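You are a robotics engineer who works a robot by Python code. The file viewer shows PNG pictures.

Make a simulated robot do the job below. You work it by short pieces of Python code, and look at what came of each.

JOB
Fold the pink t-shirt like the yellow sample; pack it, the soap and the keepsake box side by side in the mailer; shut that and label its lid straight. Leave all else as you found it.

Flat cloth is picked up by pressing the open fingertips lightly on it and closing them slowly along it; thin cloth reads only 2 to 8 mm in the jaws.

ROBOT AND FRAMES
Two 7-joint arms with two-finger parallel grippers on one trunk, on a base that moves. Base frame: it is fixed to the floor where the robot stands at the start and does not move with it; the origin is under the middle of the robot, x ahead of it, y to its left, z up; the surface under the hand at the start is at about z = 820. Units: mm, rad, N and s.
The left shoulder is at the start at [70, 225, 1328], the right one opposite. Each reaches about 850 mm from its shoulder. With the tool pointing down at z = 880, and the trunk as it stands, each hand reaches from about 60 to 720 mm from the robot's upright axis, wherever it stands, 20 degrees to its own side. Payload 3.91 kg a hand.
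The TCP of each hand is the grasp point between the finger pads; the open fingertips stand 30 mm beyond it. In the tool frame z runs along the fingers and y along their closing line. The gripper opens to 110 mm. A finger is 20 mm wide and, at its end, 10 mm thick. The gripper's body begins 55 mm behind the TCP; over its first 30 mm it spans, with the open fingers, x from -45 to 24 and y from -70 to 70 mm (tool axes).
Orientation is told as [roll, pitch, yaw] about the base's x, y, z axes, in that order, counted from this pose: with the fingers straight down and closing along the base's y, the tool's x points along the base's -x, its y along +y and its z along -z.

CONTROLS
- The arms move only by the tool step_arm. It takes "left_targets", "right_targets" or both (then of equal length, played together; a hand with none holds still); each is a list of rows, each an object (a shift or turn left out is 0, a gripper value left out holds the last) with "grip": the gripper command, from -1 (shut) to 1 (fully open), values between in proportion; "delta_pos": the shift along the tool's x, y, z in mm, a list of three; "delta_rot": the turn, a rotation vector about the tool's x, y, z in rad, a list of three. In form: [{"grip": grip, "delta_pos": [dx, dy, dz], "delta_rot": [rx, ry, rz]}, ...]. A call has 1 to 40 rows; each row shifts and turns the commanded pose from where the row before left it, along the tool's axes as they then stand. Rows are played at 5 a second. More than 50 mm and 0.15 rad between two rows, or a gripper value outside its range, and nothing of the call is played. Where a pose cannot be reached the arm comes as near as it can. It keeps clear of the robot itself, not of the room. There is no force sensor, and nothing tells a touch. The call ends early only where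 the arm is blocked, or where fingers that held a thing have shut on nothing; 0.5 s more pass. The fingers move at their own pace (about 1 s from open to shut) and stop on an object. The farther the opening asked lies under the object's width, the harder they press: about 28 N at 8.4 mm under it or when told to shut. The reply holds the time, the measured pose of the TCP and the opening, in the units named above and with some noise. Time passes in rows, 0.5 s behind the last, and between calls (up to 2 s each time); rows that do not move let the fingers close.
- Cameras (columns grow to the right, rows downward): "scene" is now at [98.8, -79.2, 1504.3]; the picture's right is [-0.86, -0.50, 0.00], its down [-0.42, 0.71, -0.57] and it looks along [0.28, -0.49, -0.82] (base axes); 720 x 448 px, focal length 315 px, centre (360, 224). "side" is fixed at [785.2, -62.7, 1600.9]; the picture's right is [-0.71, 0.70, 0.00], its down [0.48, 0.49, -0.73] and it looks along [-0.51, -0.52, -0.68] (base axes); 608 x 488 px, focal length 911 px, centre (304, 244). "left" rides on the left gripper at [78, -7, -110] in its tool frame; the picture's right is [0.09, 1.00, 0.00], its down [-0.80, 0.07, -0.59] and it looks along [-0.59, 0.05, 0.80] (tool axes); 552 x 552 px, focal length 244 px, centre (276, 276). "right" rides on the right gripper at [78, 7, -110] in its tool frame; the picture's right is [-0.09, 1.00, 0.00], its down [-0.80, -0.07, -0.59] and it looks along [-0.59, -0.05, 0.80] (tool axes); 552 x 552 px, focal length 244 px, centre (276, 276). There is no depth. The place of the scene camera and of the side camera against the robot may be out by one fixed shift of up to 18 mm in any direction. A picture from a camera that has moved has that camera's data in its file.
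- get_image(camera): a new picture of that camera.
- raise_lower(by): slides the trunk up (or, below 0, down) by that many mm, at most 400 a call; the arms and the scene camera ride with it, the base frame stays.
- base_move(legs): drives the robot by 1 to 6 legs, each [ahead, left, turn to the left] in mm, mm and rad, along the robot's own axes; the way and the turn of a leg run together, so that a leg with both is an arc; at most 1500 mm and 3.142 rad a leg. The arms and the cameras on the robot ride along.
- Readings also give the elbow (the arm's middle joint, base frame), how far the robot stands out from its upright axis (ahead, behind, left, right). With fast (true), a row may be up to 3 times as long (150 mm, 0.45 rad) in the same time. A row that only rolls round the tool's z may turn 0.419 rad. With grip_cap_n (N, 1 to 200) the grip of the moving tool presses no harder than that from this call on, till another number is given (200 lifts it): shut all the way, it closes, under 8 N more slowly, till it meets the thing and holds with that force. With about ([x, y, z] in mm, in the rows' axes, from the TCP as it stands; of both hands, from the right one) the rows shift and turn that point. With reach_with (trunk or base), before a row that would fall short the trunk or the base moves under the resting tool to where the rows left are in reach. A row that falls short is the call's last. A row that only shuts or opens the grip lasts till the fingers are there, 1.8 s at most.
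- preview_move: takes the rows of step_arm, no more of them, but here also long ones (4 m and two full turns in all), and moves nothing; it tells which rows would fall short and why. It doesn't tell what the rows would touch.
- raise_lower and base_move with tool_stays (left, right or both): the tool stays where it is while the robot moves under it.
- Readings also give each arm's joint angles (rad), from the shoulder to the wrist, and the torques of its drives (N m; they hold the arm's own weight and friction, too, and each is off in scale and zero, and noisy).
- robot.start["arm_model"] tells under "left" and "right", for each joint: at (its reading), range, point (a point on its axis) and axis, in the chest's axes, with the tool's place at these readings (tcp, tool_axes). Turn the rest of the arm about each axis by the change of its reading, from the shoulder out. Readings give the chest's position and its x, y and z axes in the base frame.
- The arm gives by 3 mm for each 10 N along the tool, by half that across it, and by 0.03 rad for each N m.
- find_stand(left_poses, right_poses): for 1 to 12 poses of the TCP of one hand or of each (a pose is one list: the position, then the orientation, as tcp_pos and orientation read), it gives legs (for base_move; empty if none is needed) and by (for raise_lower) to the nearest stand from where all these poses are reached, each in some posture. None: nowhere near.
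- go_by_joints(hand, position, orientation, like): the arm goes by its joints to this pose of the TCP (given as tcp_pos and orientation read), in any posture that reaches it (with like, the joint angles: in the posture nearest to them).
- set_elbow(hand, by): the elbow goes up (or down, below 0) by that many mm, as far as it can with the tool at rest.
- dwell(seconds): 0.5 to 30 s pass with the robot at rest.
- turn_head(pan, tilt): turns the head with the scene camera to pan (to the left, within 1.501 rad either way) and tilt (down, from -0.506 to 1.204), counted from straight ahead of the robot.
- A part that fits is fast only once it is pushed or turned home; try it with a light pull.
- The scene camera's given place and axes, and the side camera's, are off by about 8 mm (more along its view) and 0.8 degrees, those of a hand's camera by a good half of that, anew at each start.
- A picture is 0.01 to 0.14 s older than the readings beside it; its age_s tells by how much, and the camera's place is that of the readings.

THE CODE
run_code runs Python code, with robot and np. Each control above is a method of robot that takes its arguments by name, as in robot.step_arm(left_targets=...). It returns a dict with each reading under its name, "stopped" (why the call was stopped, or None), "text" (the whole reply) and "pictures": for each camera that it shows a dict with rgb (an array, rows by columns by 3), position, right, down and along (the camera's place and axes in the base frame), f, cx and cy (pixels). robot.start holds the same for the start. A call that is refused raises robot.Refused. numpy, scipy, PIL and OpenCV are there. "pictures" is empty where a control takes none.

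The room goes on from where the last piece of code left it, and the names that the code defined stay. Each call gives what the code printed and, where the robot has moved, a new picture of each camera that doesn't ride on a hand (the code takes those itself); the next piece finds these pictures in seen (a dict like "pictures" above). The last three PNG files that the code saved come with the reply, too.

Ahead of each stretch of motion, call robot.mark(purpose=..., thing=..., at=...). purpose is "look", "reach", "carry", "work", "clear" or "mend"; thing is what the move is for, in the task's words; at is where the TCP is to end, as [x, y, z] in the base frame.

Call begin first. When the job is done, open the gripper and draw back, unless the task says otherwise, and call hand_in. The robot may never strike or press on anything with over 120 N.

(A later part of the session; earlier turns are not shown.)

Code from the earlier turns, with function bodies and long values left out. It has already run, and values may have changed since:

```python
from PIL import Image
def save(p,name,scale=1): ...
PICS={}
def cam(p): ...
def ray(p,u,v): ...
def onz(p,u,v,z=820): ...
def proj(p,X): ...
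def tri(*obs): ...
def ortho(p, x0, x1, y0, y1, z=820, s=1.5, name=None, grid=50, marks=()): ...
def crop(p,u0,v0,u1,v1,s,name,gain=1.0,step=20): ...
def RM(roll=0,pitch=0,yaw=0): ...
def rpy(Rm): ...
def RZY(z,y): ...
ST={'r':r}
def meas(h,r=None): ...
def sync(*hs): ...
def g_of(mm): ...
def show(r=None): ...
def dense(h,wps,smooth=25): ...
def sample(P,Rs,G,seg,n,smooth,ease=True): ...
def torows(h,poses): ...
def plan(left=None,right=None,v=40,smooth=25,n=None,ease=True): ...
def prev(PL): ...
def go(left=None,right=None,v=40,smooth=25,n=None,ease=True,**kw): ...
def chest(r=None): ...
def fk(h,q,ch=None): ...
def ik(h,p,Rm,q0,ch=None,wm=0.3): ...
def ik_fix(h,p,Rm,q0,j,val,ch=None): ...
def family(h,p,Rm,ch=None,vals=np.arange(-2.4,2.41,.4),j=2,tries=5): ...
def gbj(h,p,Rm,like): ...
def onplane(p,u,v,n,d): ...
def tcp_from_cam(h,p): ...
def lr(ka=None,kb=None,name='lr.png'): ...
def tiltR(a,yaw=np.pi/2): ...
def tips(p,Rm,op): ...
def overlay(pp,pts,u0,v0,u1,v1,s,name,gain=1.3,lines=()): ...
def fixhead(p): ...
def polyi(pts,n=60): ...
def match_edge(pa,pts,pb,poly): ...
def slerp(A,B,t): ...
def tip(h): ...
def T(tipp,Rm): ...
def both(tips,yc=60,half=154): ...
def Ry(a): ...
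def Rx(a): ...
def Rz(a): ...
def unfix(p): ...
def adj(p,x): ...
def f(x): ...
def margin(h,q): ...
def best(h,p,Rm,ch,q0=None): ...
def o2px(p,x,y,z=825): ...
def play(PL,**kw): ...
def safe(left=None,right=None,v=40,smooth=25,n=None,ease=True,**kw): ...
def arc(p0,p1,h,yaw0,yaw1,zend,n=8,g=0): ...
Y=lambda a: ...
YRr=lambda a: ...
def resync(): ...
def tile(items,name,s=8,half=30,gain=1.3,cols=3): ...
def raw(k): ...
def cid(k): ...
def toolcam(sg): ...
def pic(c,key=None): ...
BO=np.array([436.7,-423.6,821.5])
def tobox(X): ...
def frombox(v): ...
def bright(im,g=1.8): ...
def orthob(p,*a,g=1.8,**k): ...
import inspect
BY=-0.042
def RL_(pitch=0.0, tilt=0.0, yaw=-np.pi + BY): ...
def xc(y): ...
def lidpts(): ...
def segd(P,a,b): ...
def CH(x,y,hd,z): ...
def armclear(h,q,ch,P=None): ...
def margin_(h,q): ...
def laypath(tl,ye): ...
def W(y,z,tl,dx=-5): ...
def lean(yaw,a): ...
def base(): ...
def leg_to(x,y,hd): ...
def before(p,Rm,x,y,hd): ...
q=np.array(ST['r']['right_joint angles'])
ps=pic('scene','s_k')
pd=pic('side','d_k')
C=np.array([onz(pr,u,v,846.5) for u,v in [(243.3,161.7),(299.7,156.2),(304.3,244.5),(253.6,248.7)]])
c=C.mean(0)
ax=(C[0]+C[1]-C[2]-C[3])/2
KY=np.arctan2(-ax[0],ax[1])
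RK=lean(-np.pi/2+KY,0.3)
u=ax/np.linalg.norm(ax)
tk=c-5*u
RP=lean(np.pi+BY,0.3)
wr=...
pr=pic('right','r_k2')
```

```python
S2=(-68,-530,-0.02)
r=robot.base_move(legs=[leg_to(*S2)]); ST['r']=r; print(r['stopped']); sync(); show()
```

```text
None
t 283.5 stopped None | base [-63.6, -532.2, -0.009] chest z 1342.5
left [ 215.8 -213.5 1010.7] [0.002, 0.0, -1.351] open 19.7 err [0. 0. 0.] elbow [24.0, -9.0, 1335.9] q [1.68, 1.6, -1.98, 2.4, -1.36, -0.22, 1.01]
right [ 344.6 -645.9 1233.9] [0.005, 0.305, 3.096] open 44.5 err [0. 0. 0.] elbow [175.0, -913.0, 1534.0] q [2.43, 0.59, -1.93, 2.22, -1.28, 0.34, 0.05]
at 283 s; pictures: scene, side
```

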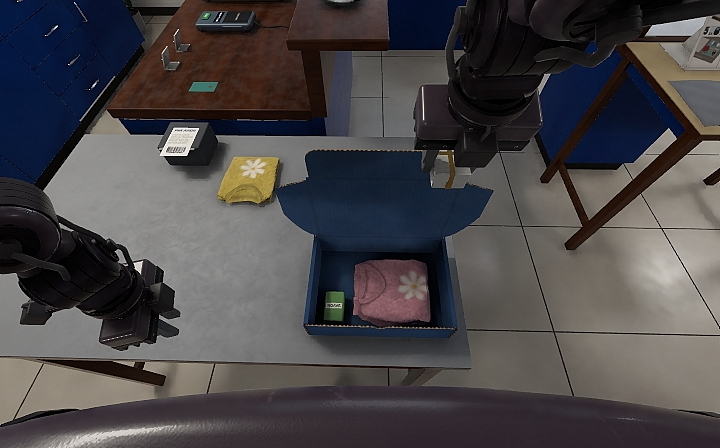

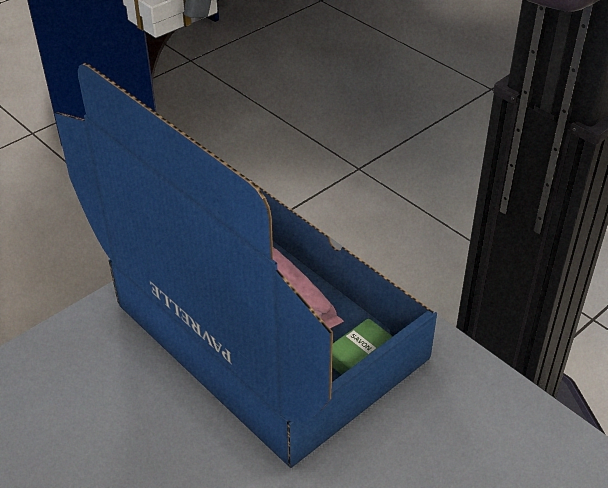

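```python
safe(right=[(T((350,-560,1080),RP),RP,0),(T((356,-485,965),RP),RP,0),(T((358,-473,905),RP),RP,0)],v=42)
sync()
ps=pic('scene','s_k'); pd=pic('side','d_k'); pr=pic('right','r_k')
crop(pr,100,20,460,340,3,'c.png',1.4,step=20);
```

```text
11 rows: every row is in reach
t 286.2 stopped None | base [-63.5, -532.1, -0.009] chest z 1345.4
left [ 216.5 -212.5 1009.9] [0.0, 0.0, -1.351] open 19.7 err [ 0.7  1.  -0.8] elbow [26.0, -9.0, 1339.0] q [1.67, 1.59, -1.99, 2.4, -1.35, -0.23, 1.01]
right [ 349.7 -472.2  932.9] [0.002, 0.302, 3.103] open 44.5 err [ 0.6  0.4 -0.8] elbow [298.0, -703.0, 1352.0] q [1.63, -0.14, -2.17, 1.61, -1.02, -0.26, 0.21]
at 286 s; pictures: scene, side, c.png
```

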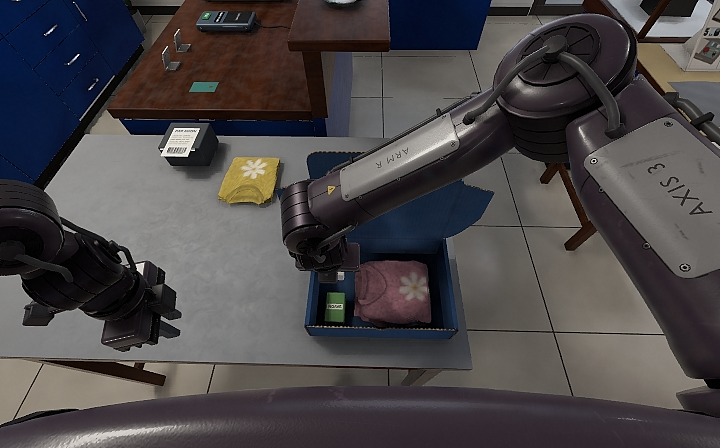

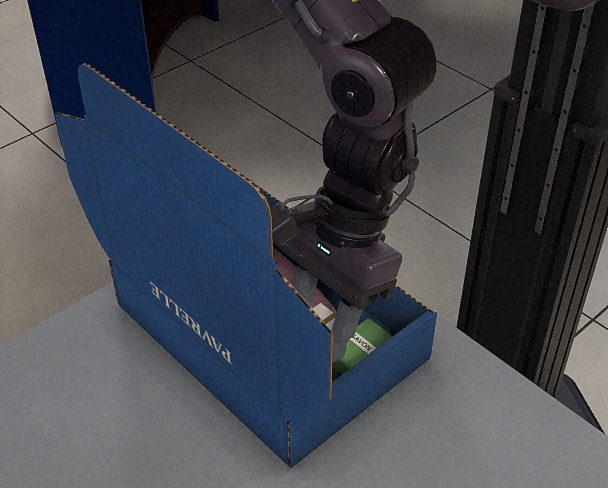

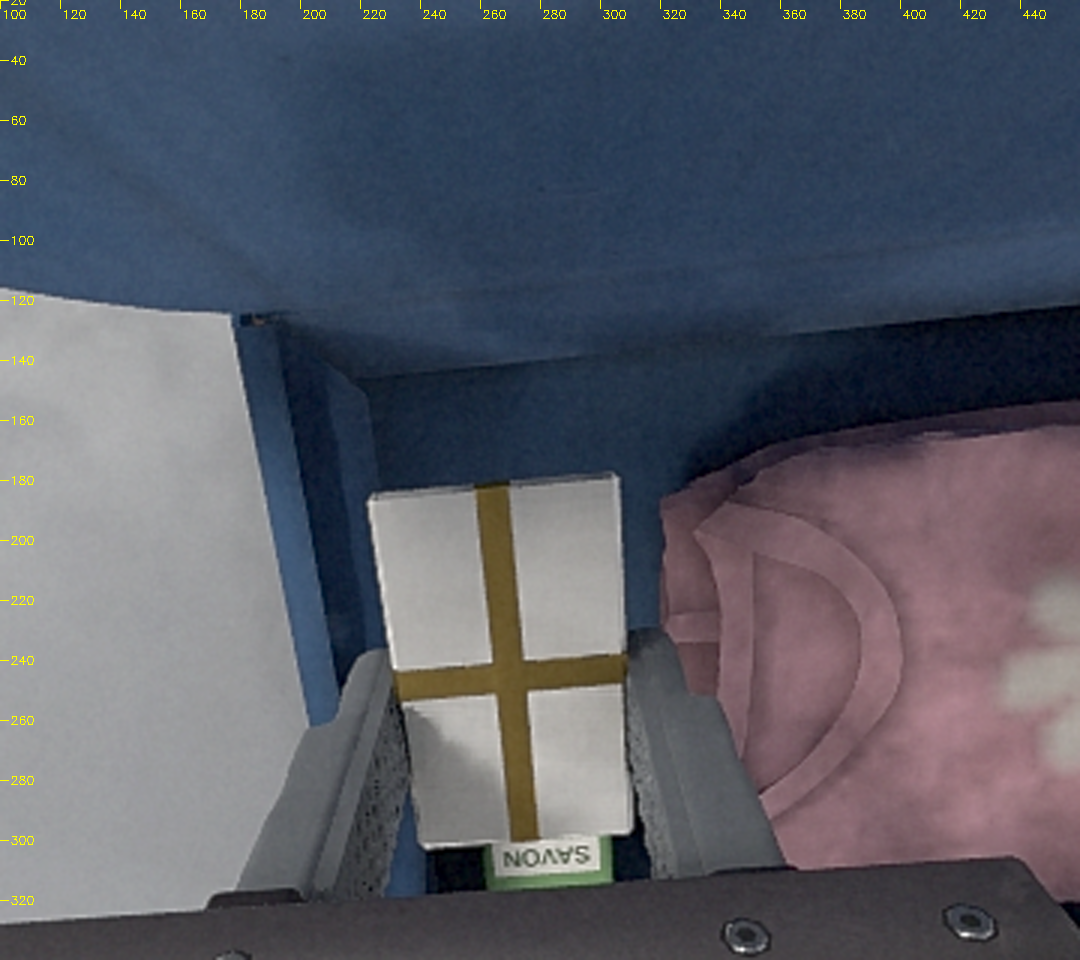

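```python
zt=tip('right')[2]+18
print('keepsake',[np.round(onz(pr,u,v,zt),1) for u,v in [(223,185),(306,178),(311,298),(241,303)]])
print('wall inner',[np.round(onz(pr,u,v,895.5),1) for u,v in [(192,130),(212,250)]],'back foot',[np.round(onz(pr,u,v,824),1) for u,v in [(225,146),(440,123)]])
print('shirt',[np.round(onz(pr,u,v,838),1) for u,v in [(320,187),(321,230)]],'soap label',[np.round(onz(pr,u,v,847),1) for u,v in [(265,312),(299,310)]])
pR,RR=meas('right'); print('cam',pR+RR@[103,7,-120], tip('right'))
```

```text
keepsake [array([ 400.1, -452.1,  922.3]), array([ 397.9, -496.2,  922.3]), array([ 328.8, -493.4,  922.3]), array([ 330.5, -449.7,  922.3])]
wall inner [array([ 434.1, -433.7,  895.5]), array([ 360.8, -430.2,  895.5])] back foot [array([ 436.2, -438.3,  824. ]), array([ 429.7, -619.9,  824. ])]
shirt [array([ 392.3, -515.7,  838. ]), array([ 355.7, -514.1,  838. ])] soap label [array([ 284.3, -453.4,  847. ]), array([ 282.7, -486.6,  847. ])]
cam [ 412.04 -481.37 1078.12] [ 358.61 -472.6   904.26]
at 286 s; pictures: none, as the robot has not moved
```

```python
safe(right=[(T((365,-473,870),RP),RP,0),(T((365,-473,831),RP),RP,0)],v=22,smooth=8)
robot.mark(purpose='clear',thing='keepsake box',at=[335,-500,975])
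go(right=[(None,None,54)],n=3)
safe(right=[(T((358,-473,870),RP),RP,54),(T((345,-480,915),RP),RP,54),(T((340,-500,945),RP),RP,54)],v=32,smooth=8)
ps=pic('scene','s_k'); pd=pic('side','d_k'); pr=pic('right','r_k')
crop(pr,60,20,552,340,2.5,'c.png',1.4,step=20);
```

```text
5 rows: every row is in reach
t 287.6 stopped None | base [-63.5, -532.1, -0.009] chest z 1337.7
left [ 216.6 -212.6 1010.3] [0.0, 0.0, -1.351] open 19.7 err [ 0.1 -0.1  0.4] elbow [23.0, -9.0, 1331.0] q [1.7, 1.6, -1.97, 2.41, -1.38, -0.21, 1.02]
right [ 356.3 -472.1  860.8] [0.002, 0.304, 3.103] open 44.5 err [0.2 0.5 1.1] elbow [293.0, -706.0, 1281.0] q [1.42, -0.14, -2.18, 1.42, -0.98, -0.38, 0.04]
t 288.8 stopped None | base [-63.5, -532.1, -0.009] chest z 1337.5
left [ 216.8 -212.6 1010.1] [0.0, 0.0, -1.351] open 19.7 err [ 0.3 -0.1  0.2] elbow [23.0, -9.0, 1331.0] q [1.7, 1.6, -1.97, 2.41, -1.38, -0.21, 1.02]
right [ 356.2 -472.4  859.8] [0.004, 0.302, 3.096] open 54.4 err [0.1 0.2 0.1] elbow [293.0, -705.0, 1280.0] q [1.41, -0.14, -2.18, 1.42, -0.98, -0.37, 0.05]
5 rows: every row is in reach
t 290.3 stopped None | base [-63.5, -532.1, -0.009] chest z 1341.0
left [ 216.8 -212.5 1009.9] [0.0, 0.0, -1.351] open 19.7 err [0.3 0.  0. ] elbow [24.0, -9.0, 1334.0] q [1.69, 1.6, -1.98, 2.4, -1.37, -0.22, 1.02]
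right [ 331.4 -499.4  974.5] [0.002, 0.302, 3.095] open 54.4 err [0.3 0.2 0.8] elbow [303.0, -751.0, 1351.0] q [1.63, 0.02, -2.0, 1.8, -1.21, -0.33, 0.24]
at 290 s; pictures: scene, side, c.png
```

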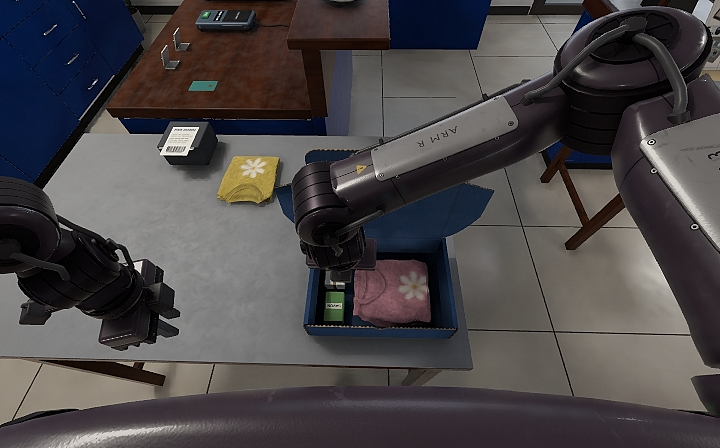

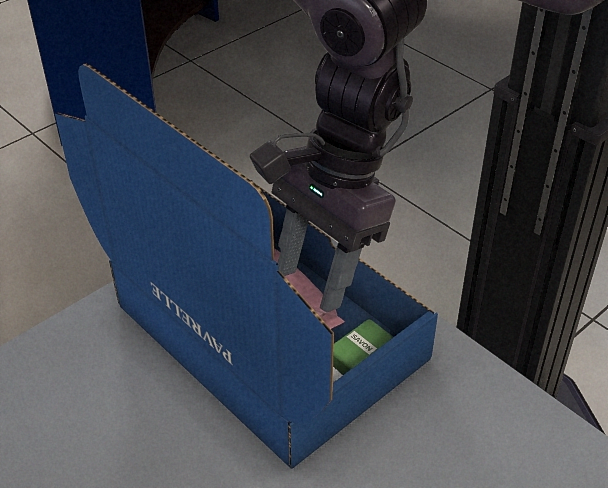

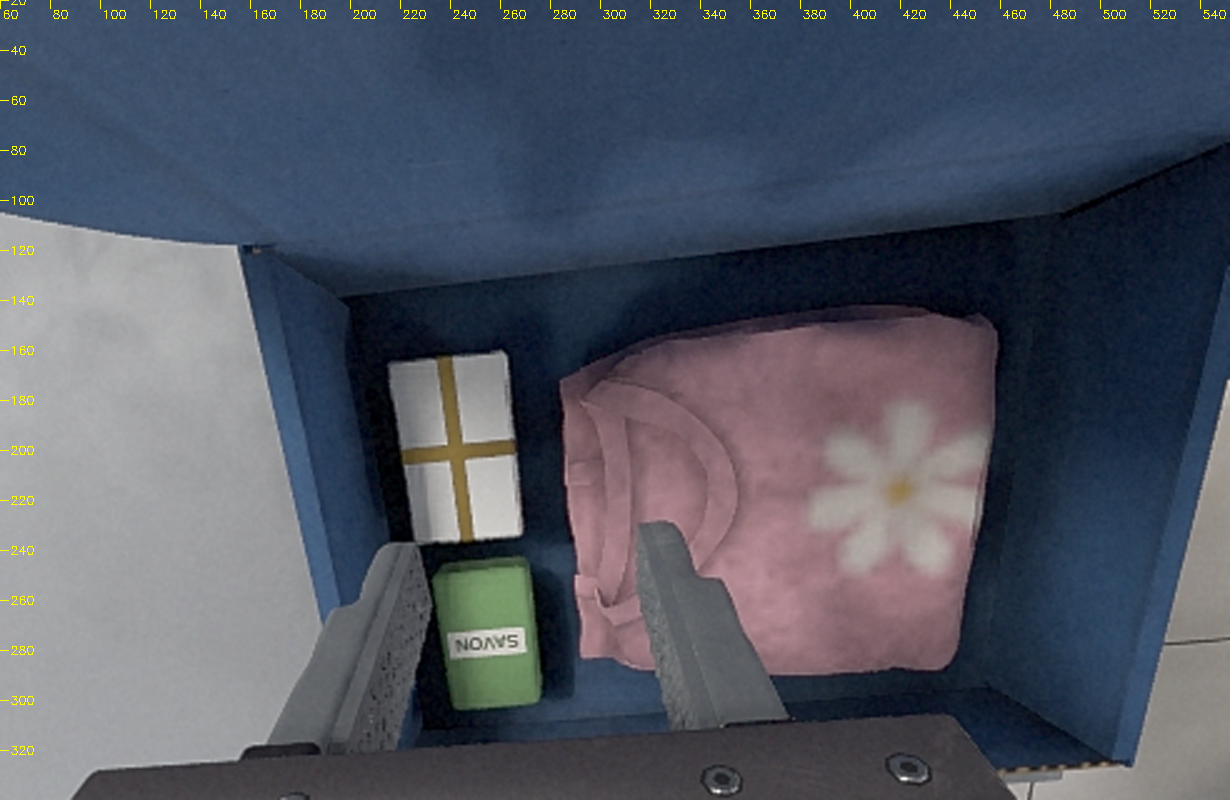

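```python
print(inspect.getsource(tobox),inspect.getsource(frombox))
s0=seen['scene']
crop(ps,265,140,400,260,7,'a.png',1.6,step=10)
crop(ps,400,140,510,350,5,'b.png',1.6,step=10)
Image.fromarray(np.hstack([crop(pd,240,170,360,480,3.5,None,1.5,step=10),crop(pd,40,50,160,360,3.5,None,1.5,step=10)])).save('c.png')
print(list(PICS.keys()))
```

```text
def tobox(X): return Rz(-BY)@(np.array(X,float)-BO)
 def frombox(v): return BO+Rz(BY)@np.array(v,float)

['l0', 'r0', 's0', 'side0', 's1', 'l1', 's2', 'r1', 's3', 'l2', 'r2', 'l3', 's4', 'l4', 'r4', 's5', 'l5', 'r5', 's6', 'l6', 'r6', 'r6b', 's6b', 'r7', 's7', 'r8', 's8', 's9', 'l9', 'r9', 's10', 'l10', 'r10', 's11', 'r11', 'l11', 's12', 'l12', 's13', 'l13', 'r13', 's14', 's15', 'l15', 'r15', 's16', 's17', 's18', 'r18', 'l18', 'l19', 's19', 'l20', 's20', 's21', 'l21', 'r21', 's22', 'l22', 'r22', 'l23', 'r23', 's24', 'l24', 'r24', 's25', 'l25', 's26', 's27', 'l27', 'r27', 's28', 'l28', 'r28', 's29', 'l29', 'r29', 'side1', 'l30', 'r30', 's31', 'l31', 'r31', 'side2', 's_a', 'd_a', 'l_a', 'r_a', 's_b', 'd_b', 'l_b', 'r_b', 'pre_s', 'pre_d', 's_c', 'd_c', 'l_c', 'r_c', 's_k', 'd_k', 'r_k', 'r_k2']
at 290 s; pictures: a.png, b.png, c.png
```

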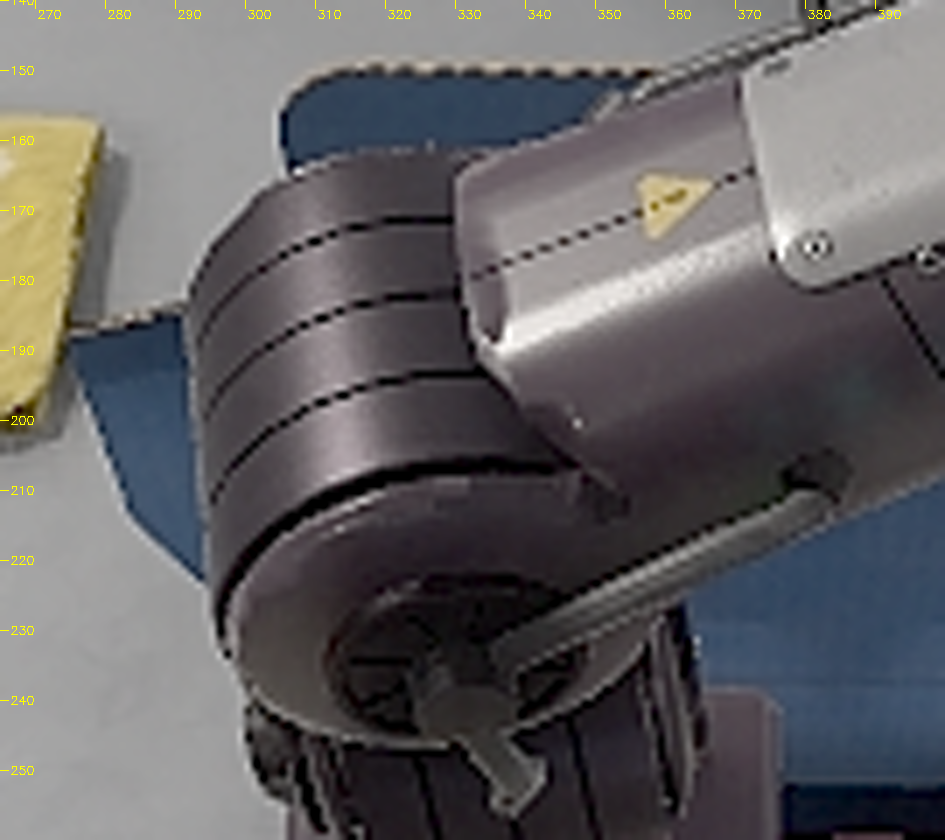

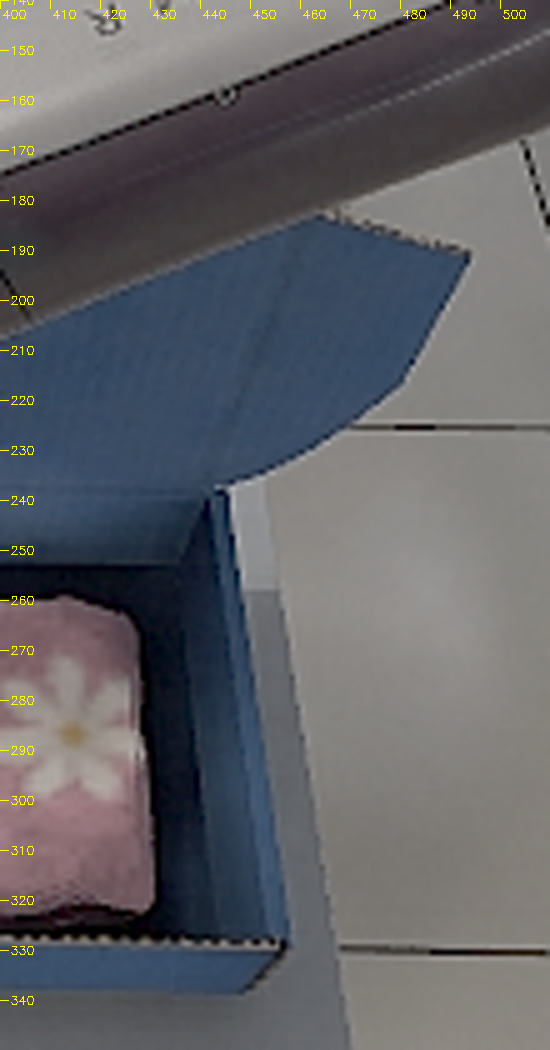

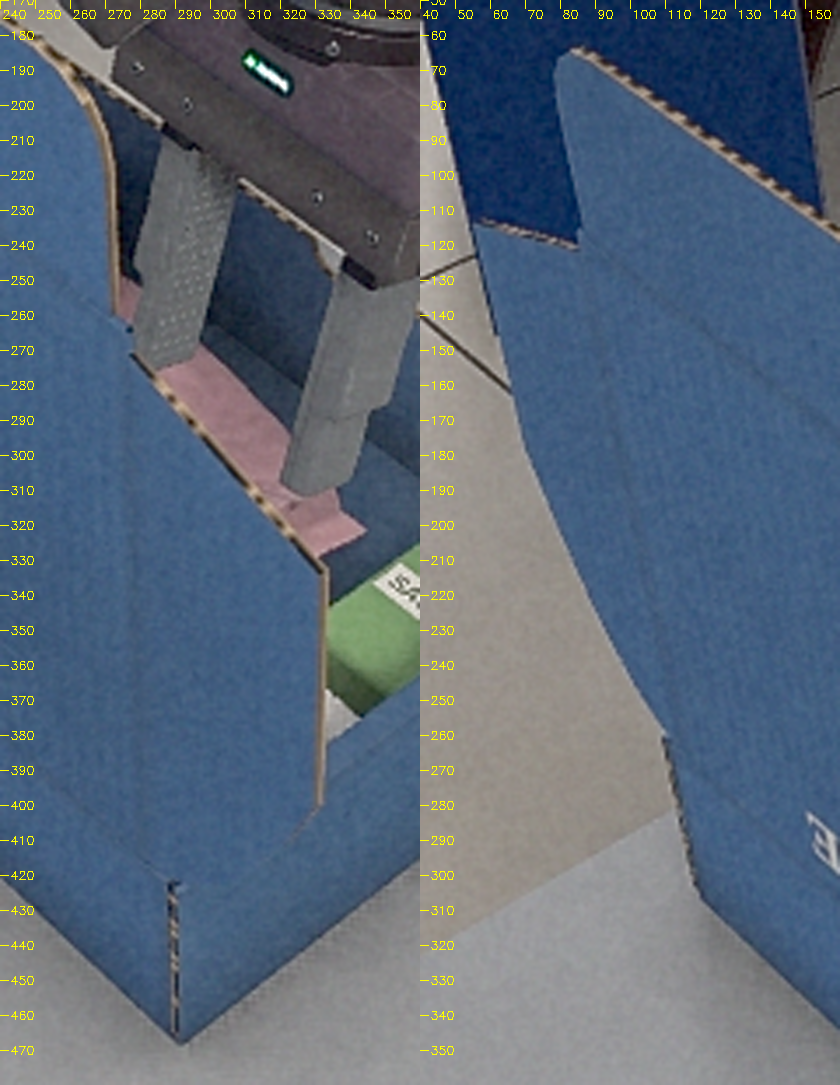

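```python
def pt(n,*o):
    X,e=tri(*o); print(n,np.round(X,1),np.round(e,1),'box',np.round(tobox(X),1)); return X
print(BO)
pt('L flap top outer',(ps,275,187),(pd,332.5,332.5))
pt('L flap low outer',(ps,283,213),(pd,331.5,400))
pt('R flap top outer',(ps,494,191),(pd,55.5,113))
pt('R flap low outer',(ps,480.5,216.5),(pd,70,179))
pt('R flap root',(ps,462,183),(pd,85,120.5))
pt('BR rim',(ps,446,238),(pd,110,260))
pt('BL rim',(pr,155.5,118.5),(pd,291,422))
pt('FR rim',(ps,458,329),(pr,513,326))
pt('FL rim',(ps,304,324),(pd,437,314))
n=Rz(BY)@[1,0,0]
for nm,u,v in [('Lroot',277,271),('Lcrease top',276,275),('Lcrease low',279,405),('tuck L root',272,260),('tuck crease',255,247),('tuck top',180,125),('R crease top',87,125),('R crease low',110,245),('tuck R root',86,115),('hinge',260,403)]:
    print(nm,np.round(tobox(onplane(pd,u,v,n,n@BO)),1))
print('R crease scene',[np.round(tobox(onplane(ps,u,v,n,n@BO-3)),1) for u,v in [(459.5,187),(445,225)]])
```

```text
[ 436.7 -423.6  821.5]
L flap top outer [ 440.1 -373.3 1065.9] [1.4 1.4] box [  1.3  50.4 244.4]
L flap low outer [ 440.1 -370.7  983. ] [0.7 0.7] box [  1.2  53.  161.5]
R flap top outer [ 425.4 -772.6 1061.3] [0.3 0.3] box [   3.4 -349.1  239.8]
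R flap low outer [ 426.  -773.8  976.2] [1.5 1.5] box [   4.  -350.4  154.7]
R flap root [ 427.7 -709.9 1084.3] [1. 1.] box [   3.  -286.4  262.8]
BR rim [ 426.  -722.3  890.8] [1.3 1.3] box [   1.9 -298.9   69.3]
BL rim [ 436.8 -423.9  895.4] [1.1 1.1] box [ 0.1 -0.3 73.9]
FR rim [ 224.3 -713.1  893.5] [0.5 0.5] box [-200.  -298.2   72. ]
FL rim [ 237.  -414.8  897.1] [2.1 2.1] box [-199.9    0.4   75.6]
Lroot [  0.  -13.3 262.3]
Lcrease top [  0.  -14.7 256.8]
Lcrease low [  0.  -15.3  85. ]
tuck L root [  0.  -19.1 270.3]
tuck crease [ -0.  -40.  269.7]
tuck top [   0.  -129.4  341.4]
R crease top [   0.  -291.7  254. ]
R crease low [   0.  -293.3   93.9]
tuck R root [  -0.  -289.7  266.8]
hinge [ -0.  -43.7  59.9]
R crease scene [array([  -3. , -281.7,  257.9]), array([  -3. , -283.2,  133.1])]
at 290 s; pictures: none, as the robot has not moved
```

```python
from scipy.spatial import cKDTree
def boxpts(x0,x1,y0,y1,z0,z1,s=7):
    g=[np.linspace(a,b,max(2,int(abs(b-a)/s)+1)) for a,b in((x0,x1),(y0,y1),(z0,z1))]
    P=np.stack(np.meshgrid(*g,indexing='ij'),-1).reshape(-1,3)
    m=np.zeros(len(P),bool)
    for k in range(3): m|=(P[:,k]==g[k][0])|(P[:,k]==g[k][-1])
    return P[m]
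def cyl(r,z0,z1): return np.array([(r*np.cos(a),r*np.sin(a),z) for a in np.linspace(0,6.28,28) for z in np.arange(z0,z1,8)])
def bodypts(h):
    cy=-7 if h=='left' else 7
    return np.vstack([boxpts(-25,25,-70,70,-100,-55),boxpts(-48,-25,-24,24,-110,-70),cyl(42,-150,-100),cyl(55,-245,-150),boxpts(68,104,cy-16,cy+16,-140,-102),boxpts(40,70,-8,8,-135,-118)])
BODY={h:bodypts(h) for h in('left','right')}
def fingerpts(op):
    return np.vstack([boxpts(-10,10,s*op/2,s*(op/2+10),5,30,4) for s in(1,-1)]+[boxpts(-10,10,s*op/2,s*(op/2+15),-55,5,5) for s in(1,-1)])
HZ=73.5; LL=196; HX=-1.5
def lidmodel(th,pl_,pr_,ps_,s=5):
    # th: lid angle above closed (pi/2 upright); returns base-frame points
    a=np.array([-np.cos(th),0,np.sin(th)]); nin=np.array([-np.sin(th),0,-np.cos(th)]); H=np.array([HX,0,HZ]); ey=np.array([0,1.,0]); P=[]
    for t in np.arange(0,LL+1,s):
        for y in np.arange(-283.5,-14,s): P.append(H+t*a+y*ey)
    for d in np.arange(0,67,s*.8):
        for t in np.arange(85*(d/66)**1.6,189-20*d/66,s):
            P.append(H+t*a-15*ey+d*(np.cos(pl_)*ey+np.sin(pl_)*nin)); P.append(H+t*a-283.5*ey+d*(-np.cos(pr_)*ey+np.sin(pr_)*nin))
    for d in np.arange(0,70,s*.9):
        for y in np.arange(-279.5,-18,s): P.append(H+LL*a+y*ey+d*(np.cos(ps_)*a+np.sin(ps_)*nin))
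    return BO+np.array(P)@Rz(BY).T
def trayp():
    P=boxpts(-200,0,-298.5,0,0,74,6); P=P[(P[:,2]<73)|(P[:,0]<-196)|(P[:,0]>-3)|(P[:,1]>-9)|(P[:,1]<-290)]
    return BO+P@Rz(BY).T
def op_of(g): return (g+1)*55
def clear(h,poses,P,fingers=True):
    t=cKDTree(P); o=[]
    for p,Rm,g in poses:
        b=t.query(p+BODY[h]@Rm.T)[0].min(); f=t.query(p+fingerpts(op_of(g))@Rm.T)[0].min()
        o.append((int(b),int(f)) if fingers else int(b))
    return o
def hh(pa,pb):
    return [int(cKDTree(a[0]+BODY['left']@a[1].T).query(b[0]+BODY['right']@b[1].T)[0].min()) for a,b in zip(pa,pb)]
LX={'left':1.0,'right':2.5}
def dust(h,phi,back=0,op=7,lam=0.62,r=37,z=1040):
    s=1 if h=='left' else -1
    c=frombox((LX[h],-15 if s>0 else -283.5,0)); c[2]=z
    er=Rz(BY+s*phi)@[0,s,0]; up=np.array([0,0,1.])
    tz=-np.sin(lam)*er-np.cos(lam)*up; tx=-np.cos(lam)*er+np.sin(lam)*up
    Rm=np.stack([tx,np.cross(tz,tx),tz],1)
    return (T(c+r*er-back*tz,Rm),Rm,op)
for h in('left','right'):
    q=np.array(ST['r'][h+'_joint angles'])
    for phi in (0,0.6,1.2,1.75,2.1):
        p,Rm,_=dust(h,phi); o=[]
        for v in(-2.2,-1.9,-1.6):
            q2,e=ik_fix(h,p,Rm,q,2,v); q2[6]=(q2[6]+np.pi)%(2*np.pi)-np.pi
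            o.append('e%d q4 %.2f q5 %.2f q6 %.2f q7 %.2f'%(e,q2[3],q2[4],q2[5],q2[6]))
        print(h,phi,np.round(p),np.round(rpy(Rm),2),o)
```

```text
left 0 [ 439. -384. 1064.] [0.   0.62 1.53] ['e0 q4 1.73 q5 -0.67 q6 0.55 q7 -2.18', 'e0 q4 1.70 q5 -0.88 q6 0.48 q7 -2.29', 'e0 q4 1.67 q5 -1.05 q6 0.40 q7 -2.38']
left 0.6 [ 408. -392. 1064.] [0.   0.62 2.13] ['e0 q4 2.10 q5 -0.59 q6 -0.00 q7 -1.61', 'e0 q4 2.09 q5 -0.72 q6 -0.04 q7 -1.67', 'e0 q4 2.08 q5 -0.83 q6 -0.07 q7 -1.72']
left 1.2 [ 387. -417. 1064.] [0.   0.62 2.73] ['e0 q4 2.28 q5 -0.75 q6 -0.53 q7 -0.74', 'e0 q4 2.27 q5 -0.90 q6 -0.58 q7 -0.83', 'e0 q4 2.26 q5 -1.02 q6 -0.63 q7 -0.89']
left 1.75 [ 383. -446. 1064.] [ 0.    0.62 -3.  ] ['e0 q4 2.17 q5 -1.17 q6 -0.46 q7 0.43', 'e0 q4 2.13 q5 -1.46 q6 -0.62 q7 0.33', 'e23 q4 2.14 q5 -1.47 q6 -0.77 q7 0.02']
left 2.1 [ 389. -464. 1064.] [ 0.    0.62 -2.65] ['e0 q4 1.98 q5 -1.28 q6 -0.20 q7 0.83', 'e28 q4 1.98 q5 -1.47 q6 -0.43 q7 0.59', 'e60 q4 2.02 q5 -1.47 q6 -0.70 q7 0.29']
right 0 [ 425. -761. 1064.] [ 0.    0.62 -1.61] ['e0 q4 1.72 q5 -0.78 q6 0.58 q7 -2.34', 'e0 q4 1.69 q5 -0.94 q6 0.52 q7 -2.42', 'e0 q4 1.67 q5 -1.09 q6 0.46 q7 -2.49']
right 0.6 [ 395. -751. 1064.] [ 0.    0.62 -2.21] ['e0 q4 2.11 q5 -0.67 q6 0.06 q7 -1.77', 'e0 q4 2.10 q5 -0.75 q6 0.04 q7 -1.80', 'e0 q4 2.09 q5 -0.81 q6 0.02 q7 -1.83']
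right 1.2 [ 376. -725. 1064.] [ 0.    0.62 -2.81] ['e0 q4 2.33 q5 -0.74 q6 -0.50 q7 -1.00', 'e0 q4 2.33 q5 -0.83 q6 -0.53 q7 -1.04', 'e0 q4 2.32 q5 -0.90 q6 -0.55 q7 -1.08']
right 1.75 [ 374. -695. 1064.] [0.   0.62 2.92] ['e0 q4 2.27 q5 -1.21 q6 -0.59 q7 0.28', 'e0 q4 2.25 q5 -1.43 q6 -0.69 q7 0.20', 'e12 q4 2.25 q5 -1.47 q6 -0.79 q7 -0.01']
right 2.1 [ 382. -678. 1064.] [0.   0.62 2.57] ['e0 q4 2.11 q5 -1.36 q6 -0.34 q7 0.78', 'e28 q4 2.11 q5 -1.47 q6 -0.52 q7 0.51', 'e51 q4 2.14 q5 -1.47 q6 -0.73 q7 0.26']
at 290 s; pictures: none, as the robot has not moved
```

```python
ENV=np.vstack([lidmodel(np.pi/2+0.015,0,0,0),trayp()])
pL0=dust('left',0,back=62,op=30); pR0=dust('right',0,back=62,op=30)
RLm=RM(yaw=-np.pi)
wl=[((270,-250,1060),lean(-2.4,0.15),25),((340,-300,1110),lean(-3.5,0.4),30),((405,-325,1135),lean(-4.4,0.58),30),pL0]
wr=[((325,-590,1040),lean(np.pi+0.2,0.35),45),((335,-720,1110),lean(np.pi+0.7,0.45),35),((390,-805,1135),lean(np.pi+1.3,0.58),30),pR0]
PL=plan(left=wl,right=wr,v=46)
print(clear('left',PL['left'],ENV)); print(clear('right',PL['right'],ENV)); print(hh(PL['left'],PL['right']))
prev(PL)
def rows(h,L): return [(p,Rm,g_of(o)) for p,Rm,o in L]
ph=np.linspace(0,1.8,15)
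F={h:rows(h,[dust(h,a) for a in ph]) for h in('left','right')}
print(hh(F['left'],F['right']))
print([clear('left',[F['left'][i]],np.vstack([lidmodel(np.pi/2+.015,a,a,0),trayp()]),False)[0] for i,a in enumerate(ph)])
prev({h:PL[h][::2]+[PL[h][-1]]+F[h] for h in F})
```

```text
[(209, 209), (199, 209), (187, 207), (177, 204), (170, 202), (165, 200), (162, 198), (156, 190), (149, 180), (145, 169), (143, 159), (143, 149), (144, 139), (147, 129), (145, 120), (144, 112), (144, 105), (144, 99), (145, 92), (146, 86), (145, 78), (143, 72), (141, 67), (137, 64), (129, 55), (118, 42), (110, 35), (107, 32)]
[(34, 64), (35, 75), (35, 81), (36, 80), (37, 80), (38, 79), (39, 78), (40, 78), (42, 77), (45, 74), (50, 71), (56, 68), (62, 65), (66, 63), (69, 60), (74, 58), (80, 56), (83, 52), (85, 47), (88, 42), (94, 41), (100, 42), (109, 45), (118, 51), (118, 48), (112, 39), (108, 34), (107, 32)]
[177, 179, 182, 186, 192, 193, 192, 193, 197, 206, 215, 227, 240, 255, 269, 282, 296, 312, 331, 352, 374, 386, 397, 409, 411, 404, 400, 398]
28 rows: every row is in reach
[326, 323, 320, 315, 310, 290, 265, 240, 216, 193, 171, 150, 132, 102, 70]
[52, 52, 52, 52, 51, 51, 51, 51, 51, 51, 51, 51, 51, 51, 49]
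30 rows: every row is in reach
at 290 s; pictures: scene, side
```

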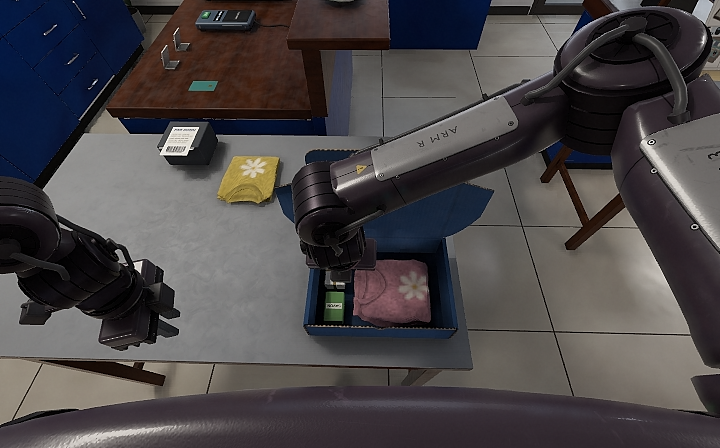

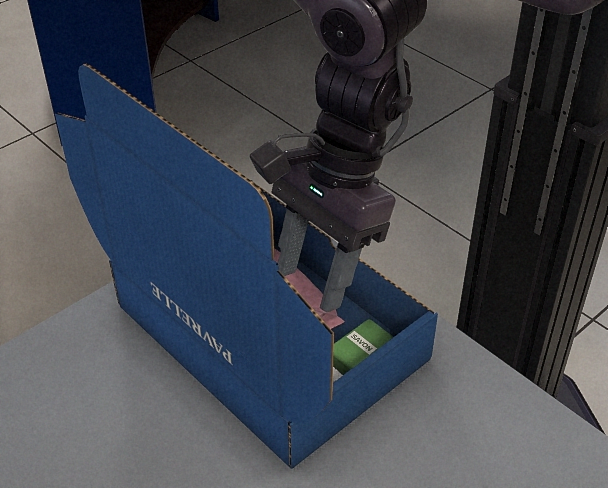

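```python
robot.mark(purpose='reach',thing='mailer dust flaps',at=[float(x) for x in dust('left',0)[0]])
play(PL); show()
ps=pic('scene','s_f'); pd=pic('side','d_f'); pl=pic('left','l_f'); pr=pic('right','r_f')
def outline(th,pl_,pr_,ps_):
    a=np.array([-np.cos(th),0,np.sin(th)]); nin=np.array([-np.sin(th),0,-np.cos(th)]); H=np.array([HX,0,HZ]); ey=np.array([0,1.,0])
    dl=np.cos(pl_)*ey+np.sin(pl_)*nin; dr=-np.cos(pr_)*ey+np.sin(pr_)*nin; dt=np.cos(ps_)*a+np.sin(ps_)*nin
    L=[[H-15*ey,H-15*ey+189*a,H-15*ey+169*a+66*dl,H-15*ey+85*a+66*dl],[H-283.5*ey,H-283.5*ey+189*a,H-283.5*ey+169*a+66*dr,H-283.5*ey+85*a+66*dr],
       [H+LL*a-19*ey,H+LL*a-19*ey+69*dt,H+LL*a-279.5*ey+69*dt,H+LL*a-279.5*ey,H+LL*a-19*ey],
       [(0,0,74),(-200,0,74),(-200,-298.5,74),(0,-298.5,74),(0,0,74),(0,0,0),(-200,0,0)]]
    return [[frombox(v) for v in l] for l in L]
def ovl(pp,u0,v0,u1,v1,s,name,ang,gain=1.4):
    L=[]
    for l in outline(*ang):
        for a,b in zip(l[:-1],l[1:]):
            o,r,d,al,f,cx,cy=cam(pp); pts=[x for x in np.linspace(a,b,12) if (x-o)@al>15]
            if len(pts)>1: L.append(pts)
    return overlay(pp,[],u0,v0,u1,v1,s,name,gain,L)
A0=(np.pi/2+.015,0,0,0)
Image.fromarray(np.hstack([ovl(pl,150,0,400,330,3,None,A0),ovl(pr,150,0,400,330,3,None,A0)])).save('c.png')
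ovl(ps,240,120,540,350,4,'a.png',A0);
```

```text
t 297.0 stopped None | base [-63.5, -532.1, -0.009] chest z 1339.2
left [ 440.9 -348.1 1115. ] [0.002, 0.614, 1.531] open 28.6 err [0.  0.2 0.1] elbow [178.0, -65.0, 1388.0] q [1.91, 1.02, -2.02, 1.74, -0.94, 0.6, -2.31]
right [ 422.7 -797.7 1114.9] [-0.003, 0.62, -1.618] open 30.3 err [-0.8 -0.4  0. ] elbow [126.0, -1028.0, 1391.0] q [2.04, 1.15, -2.17, 1.73, -0.97, 0.65, -2.41]
at 297 s; pictures: scene, side, c.png, a.png
```

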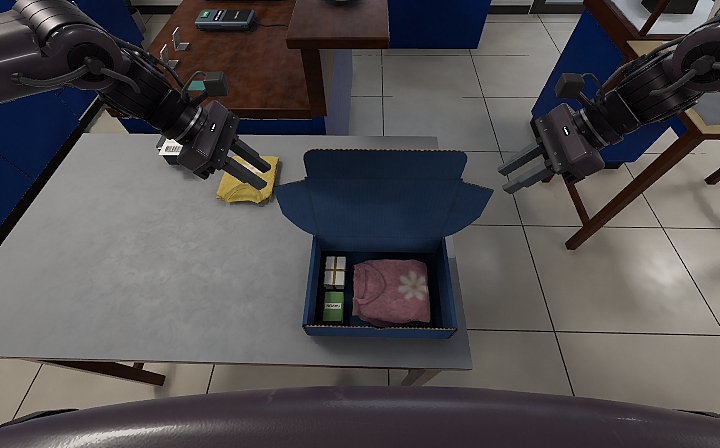

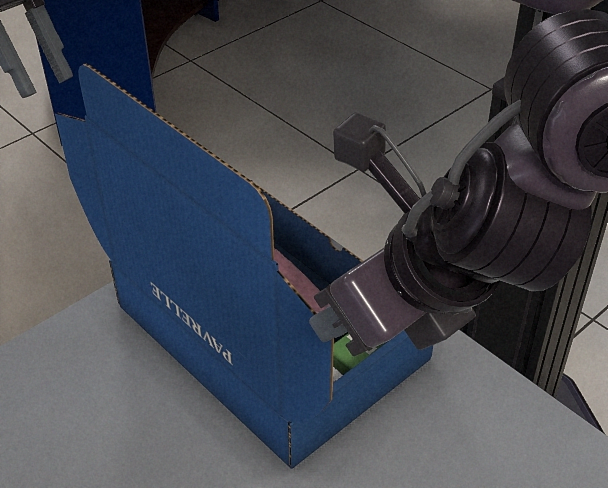

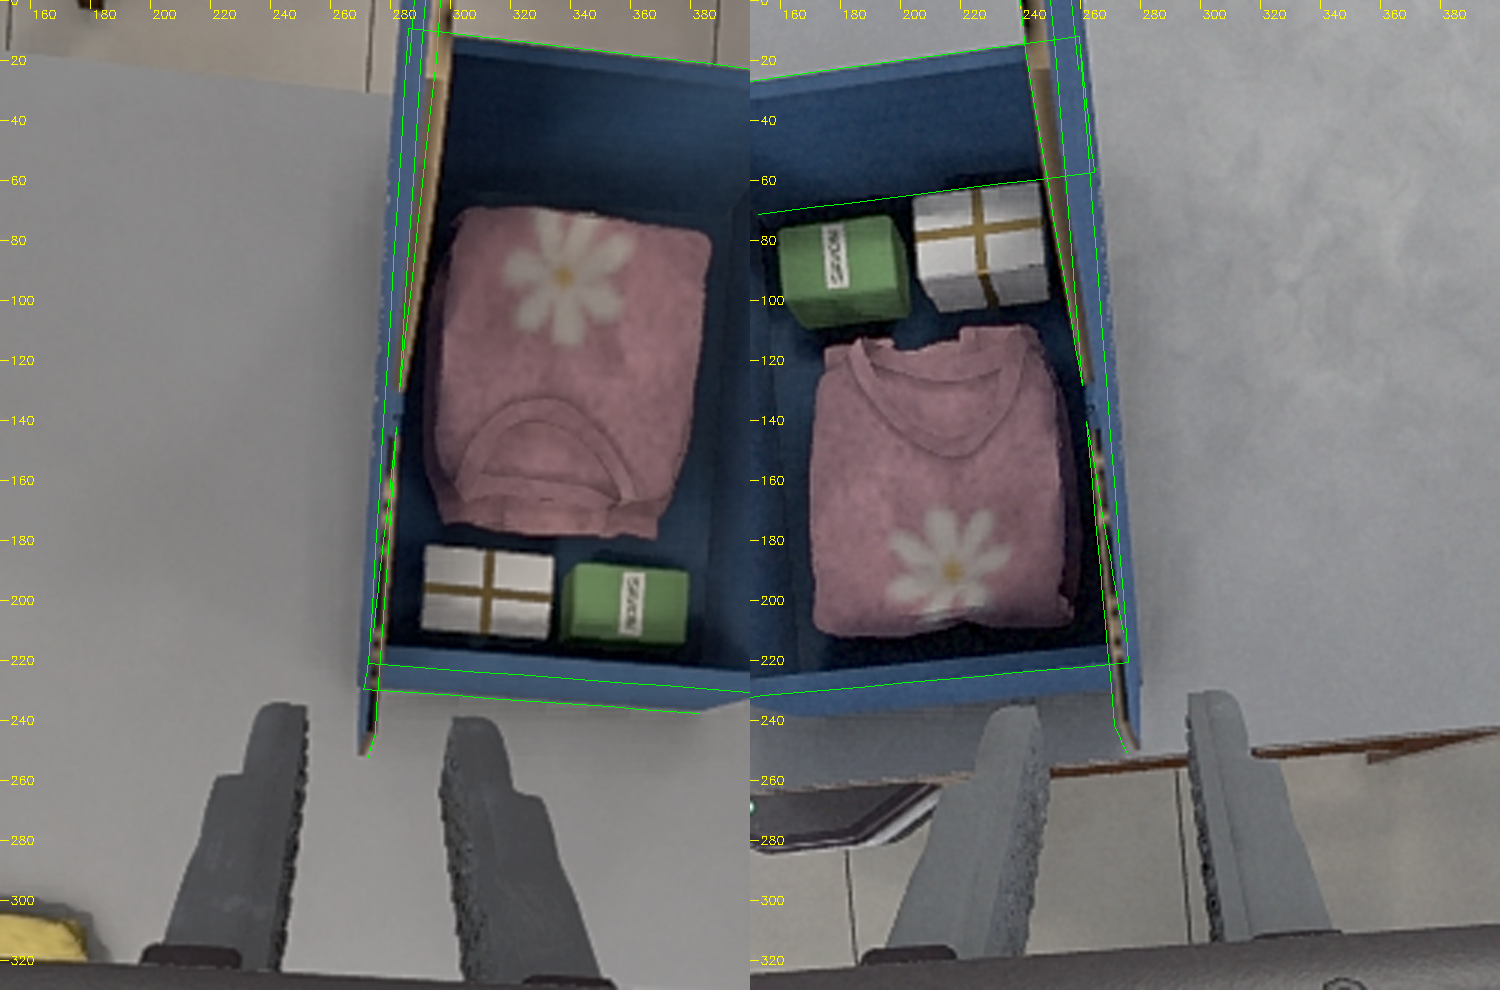

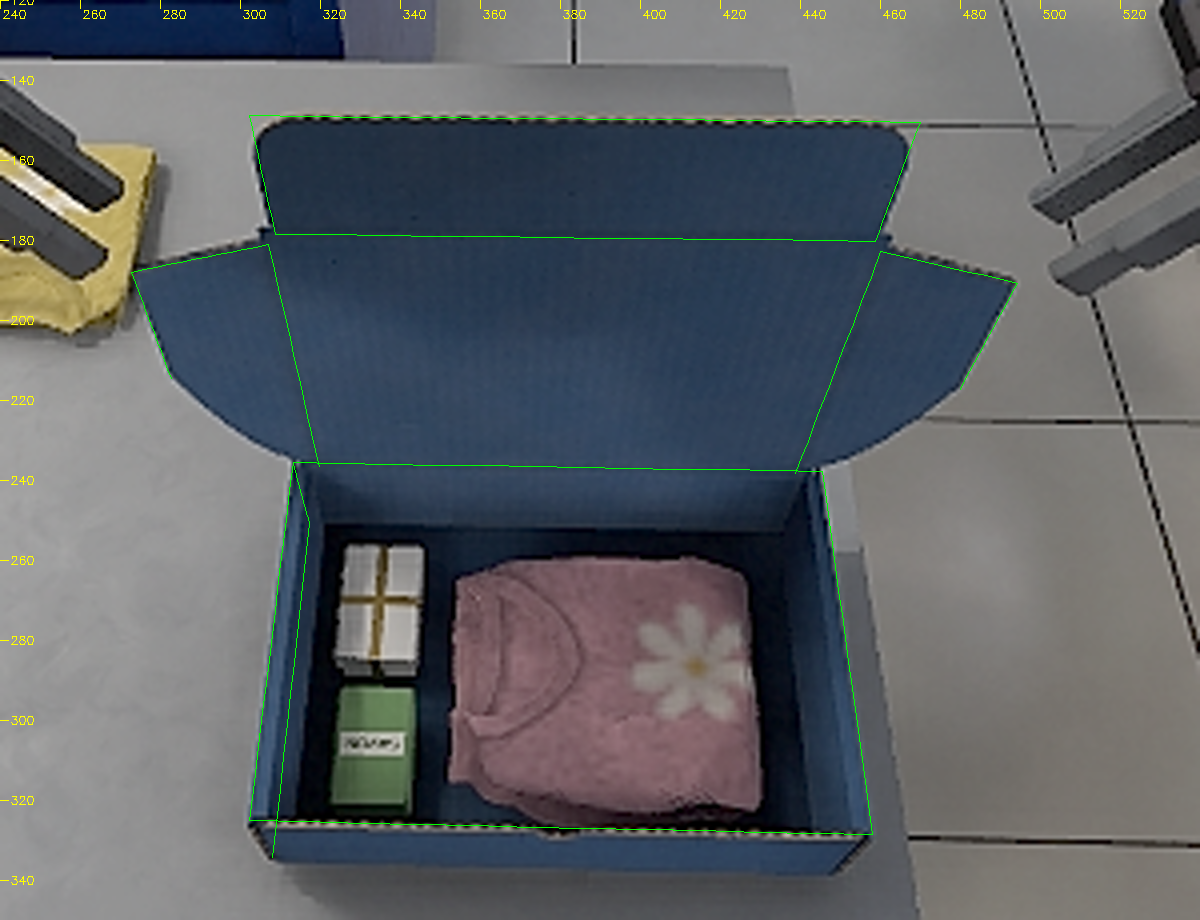

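```python
LX={'left':1.3,'right':2.8}
safe(left=[dust('left',0,20,op=16),dust('left',0,0,op=7)],right=[dust('right',0,20,op=16),dust('right',0,0,op=7)],n=5,grip_cap_n=10)
robot.mark(purpose='work',thing='mailer dust flaps',at=[float(x) for x in dust('left',1.8)[0]])
def fold(a0,a1,n,hs=('left','right'),**k):
    return {h:rows(h,[dust(h,a,**k) for a in np.linspace(a0,a1,n+1)[1:]]) for h in hs}
play(fold(0,0.8,7)); show()
ps=pic('scene','s_f'); pd=pic('side','d_f'); pl=pic('left','l_f'); pr=pic('right','r_f')
A0=(np.pi/2+.015,0.8,0.8,0)
Image.fromarray(np.hstack([ovl(pl,150,0,400,330,3,None,A0),ovl(pr,150,0,400,330,3,None,A0)])).save('c.png')
ovl(ps,240,120,540,350,4,'a.png',A0);
```

```text
5 rows: every row is in reach
t 298.5 stopped None | base [-63.5, -532.1, -0.009] chest z 1339.2
left [ 439.7 -384.4 1064.9] [0.0, 0.618, 1.527] open 16.0 err [ 0.  -0.1  0.5] elbow [200.0, -79.0, 1369.0] q [1.77, 0.95, -2.01, 1.73, -0.81, 0.5, -2.26]
right [ 424.9 -761.4 1064.6] [-0.005, 0.618, -1.614] open 15.0 err [-0.4 -0.   0.2] elbow [150.0, -1018.0, 1377.0] q [1.88, 1.08, -2.15, 1.74, -0.82, 0.56, -2.34]
t 301.5 stopped None | base [-63.5, -532.1, -0.009] chest z 1338.8
left [ 398.8 -399.3 1065.1] [0.003, 0.623, 2.326] open 4.8 err [-1.1 -0.2  0.7] elbow [152.0, -44.1, 1351.0] q [1.71, 1.15, -1.96, 2.2, -0.7, -0.22, -1.45]
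right [ 385.8 -743.5 1065.1] [-0.002, 0.625, -2.41] open 7.5 err [-1.2 -0.3  0.7] elbow [78.0, -1050.0, 1352.0] q [1.85, 1.36, -2.11, 2.23, -0.7, -0.15, -1.56]
at 302 s; pictures: scene, side, c.png, a.png
```

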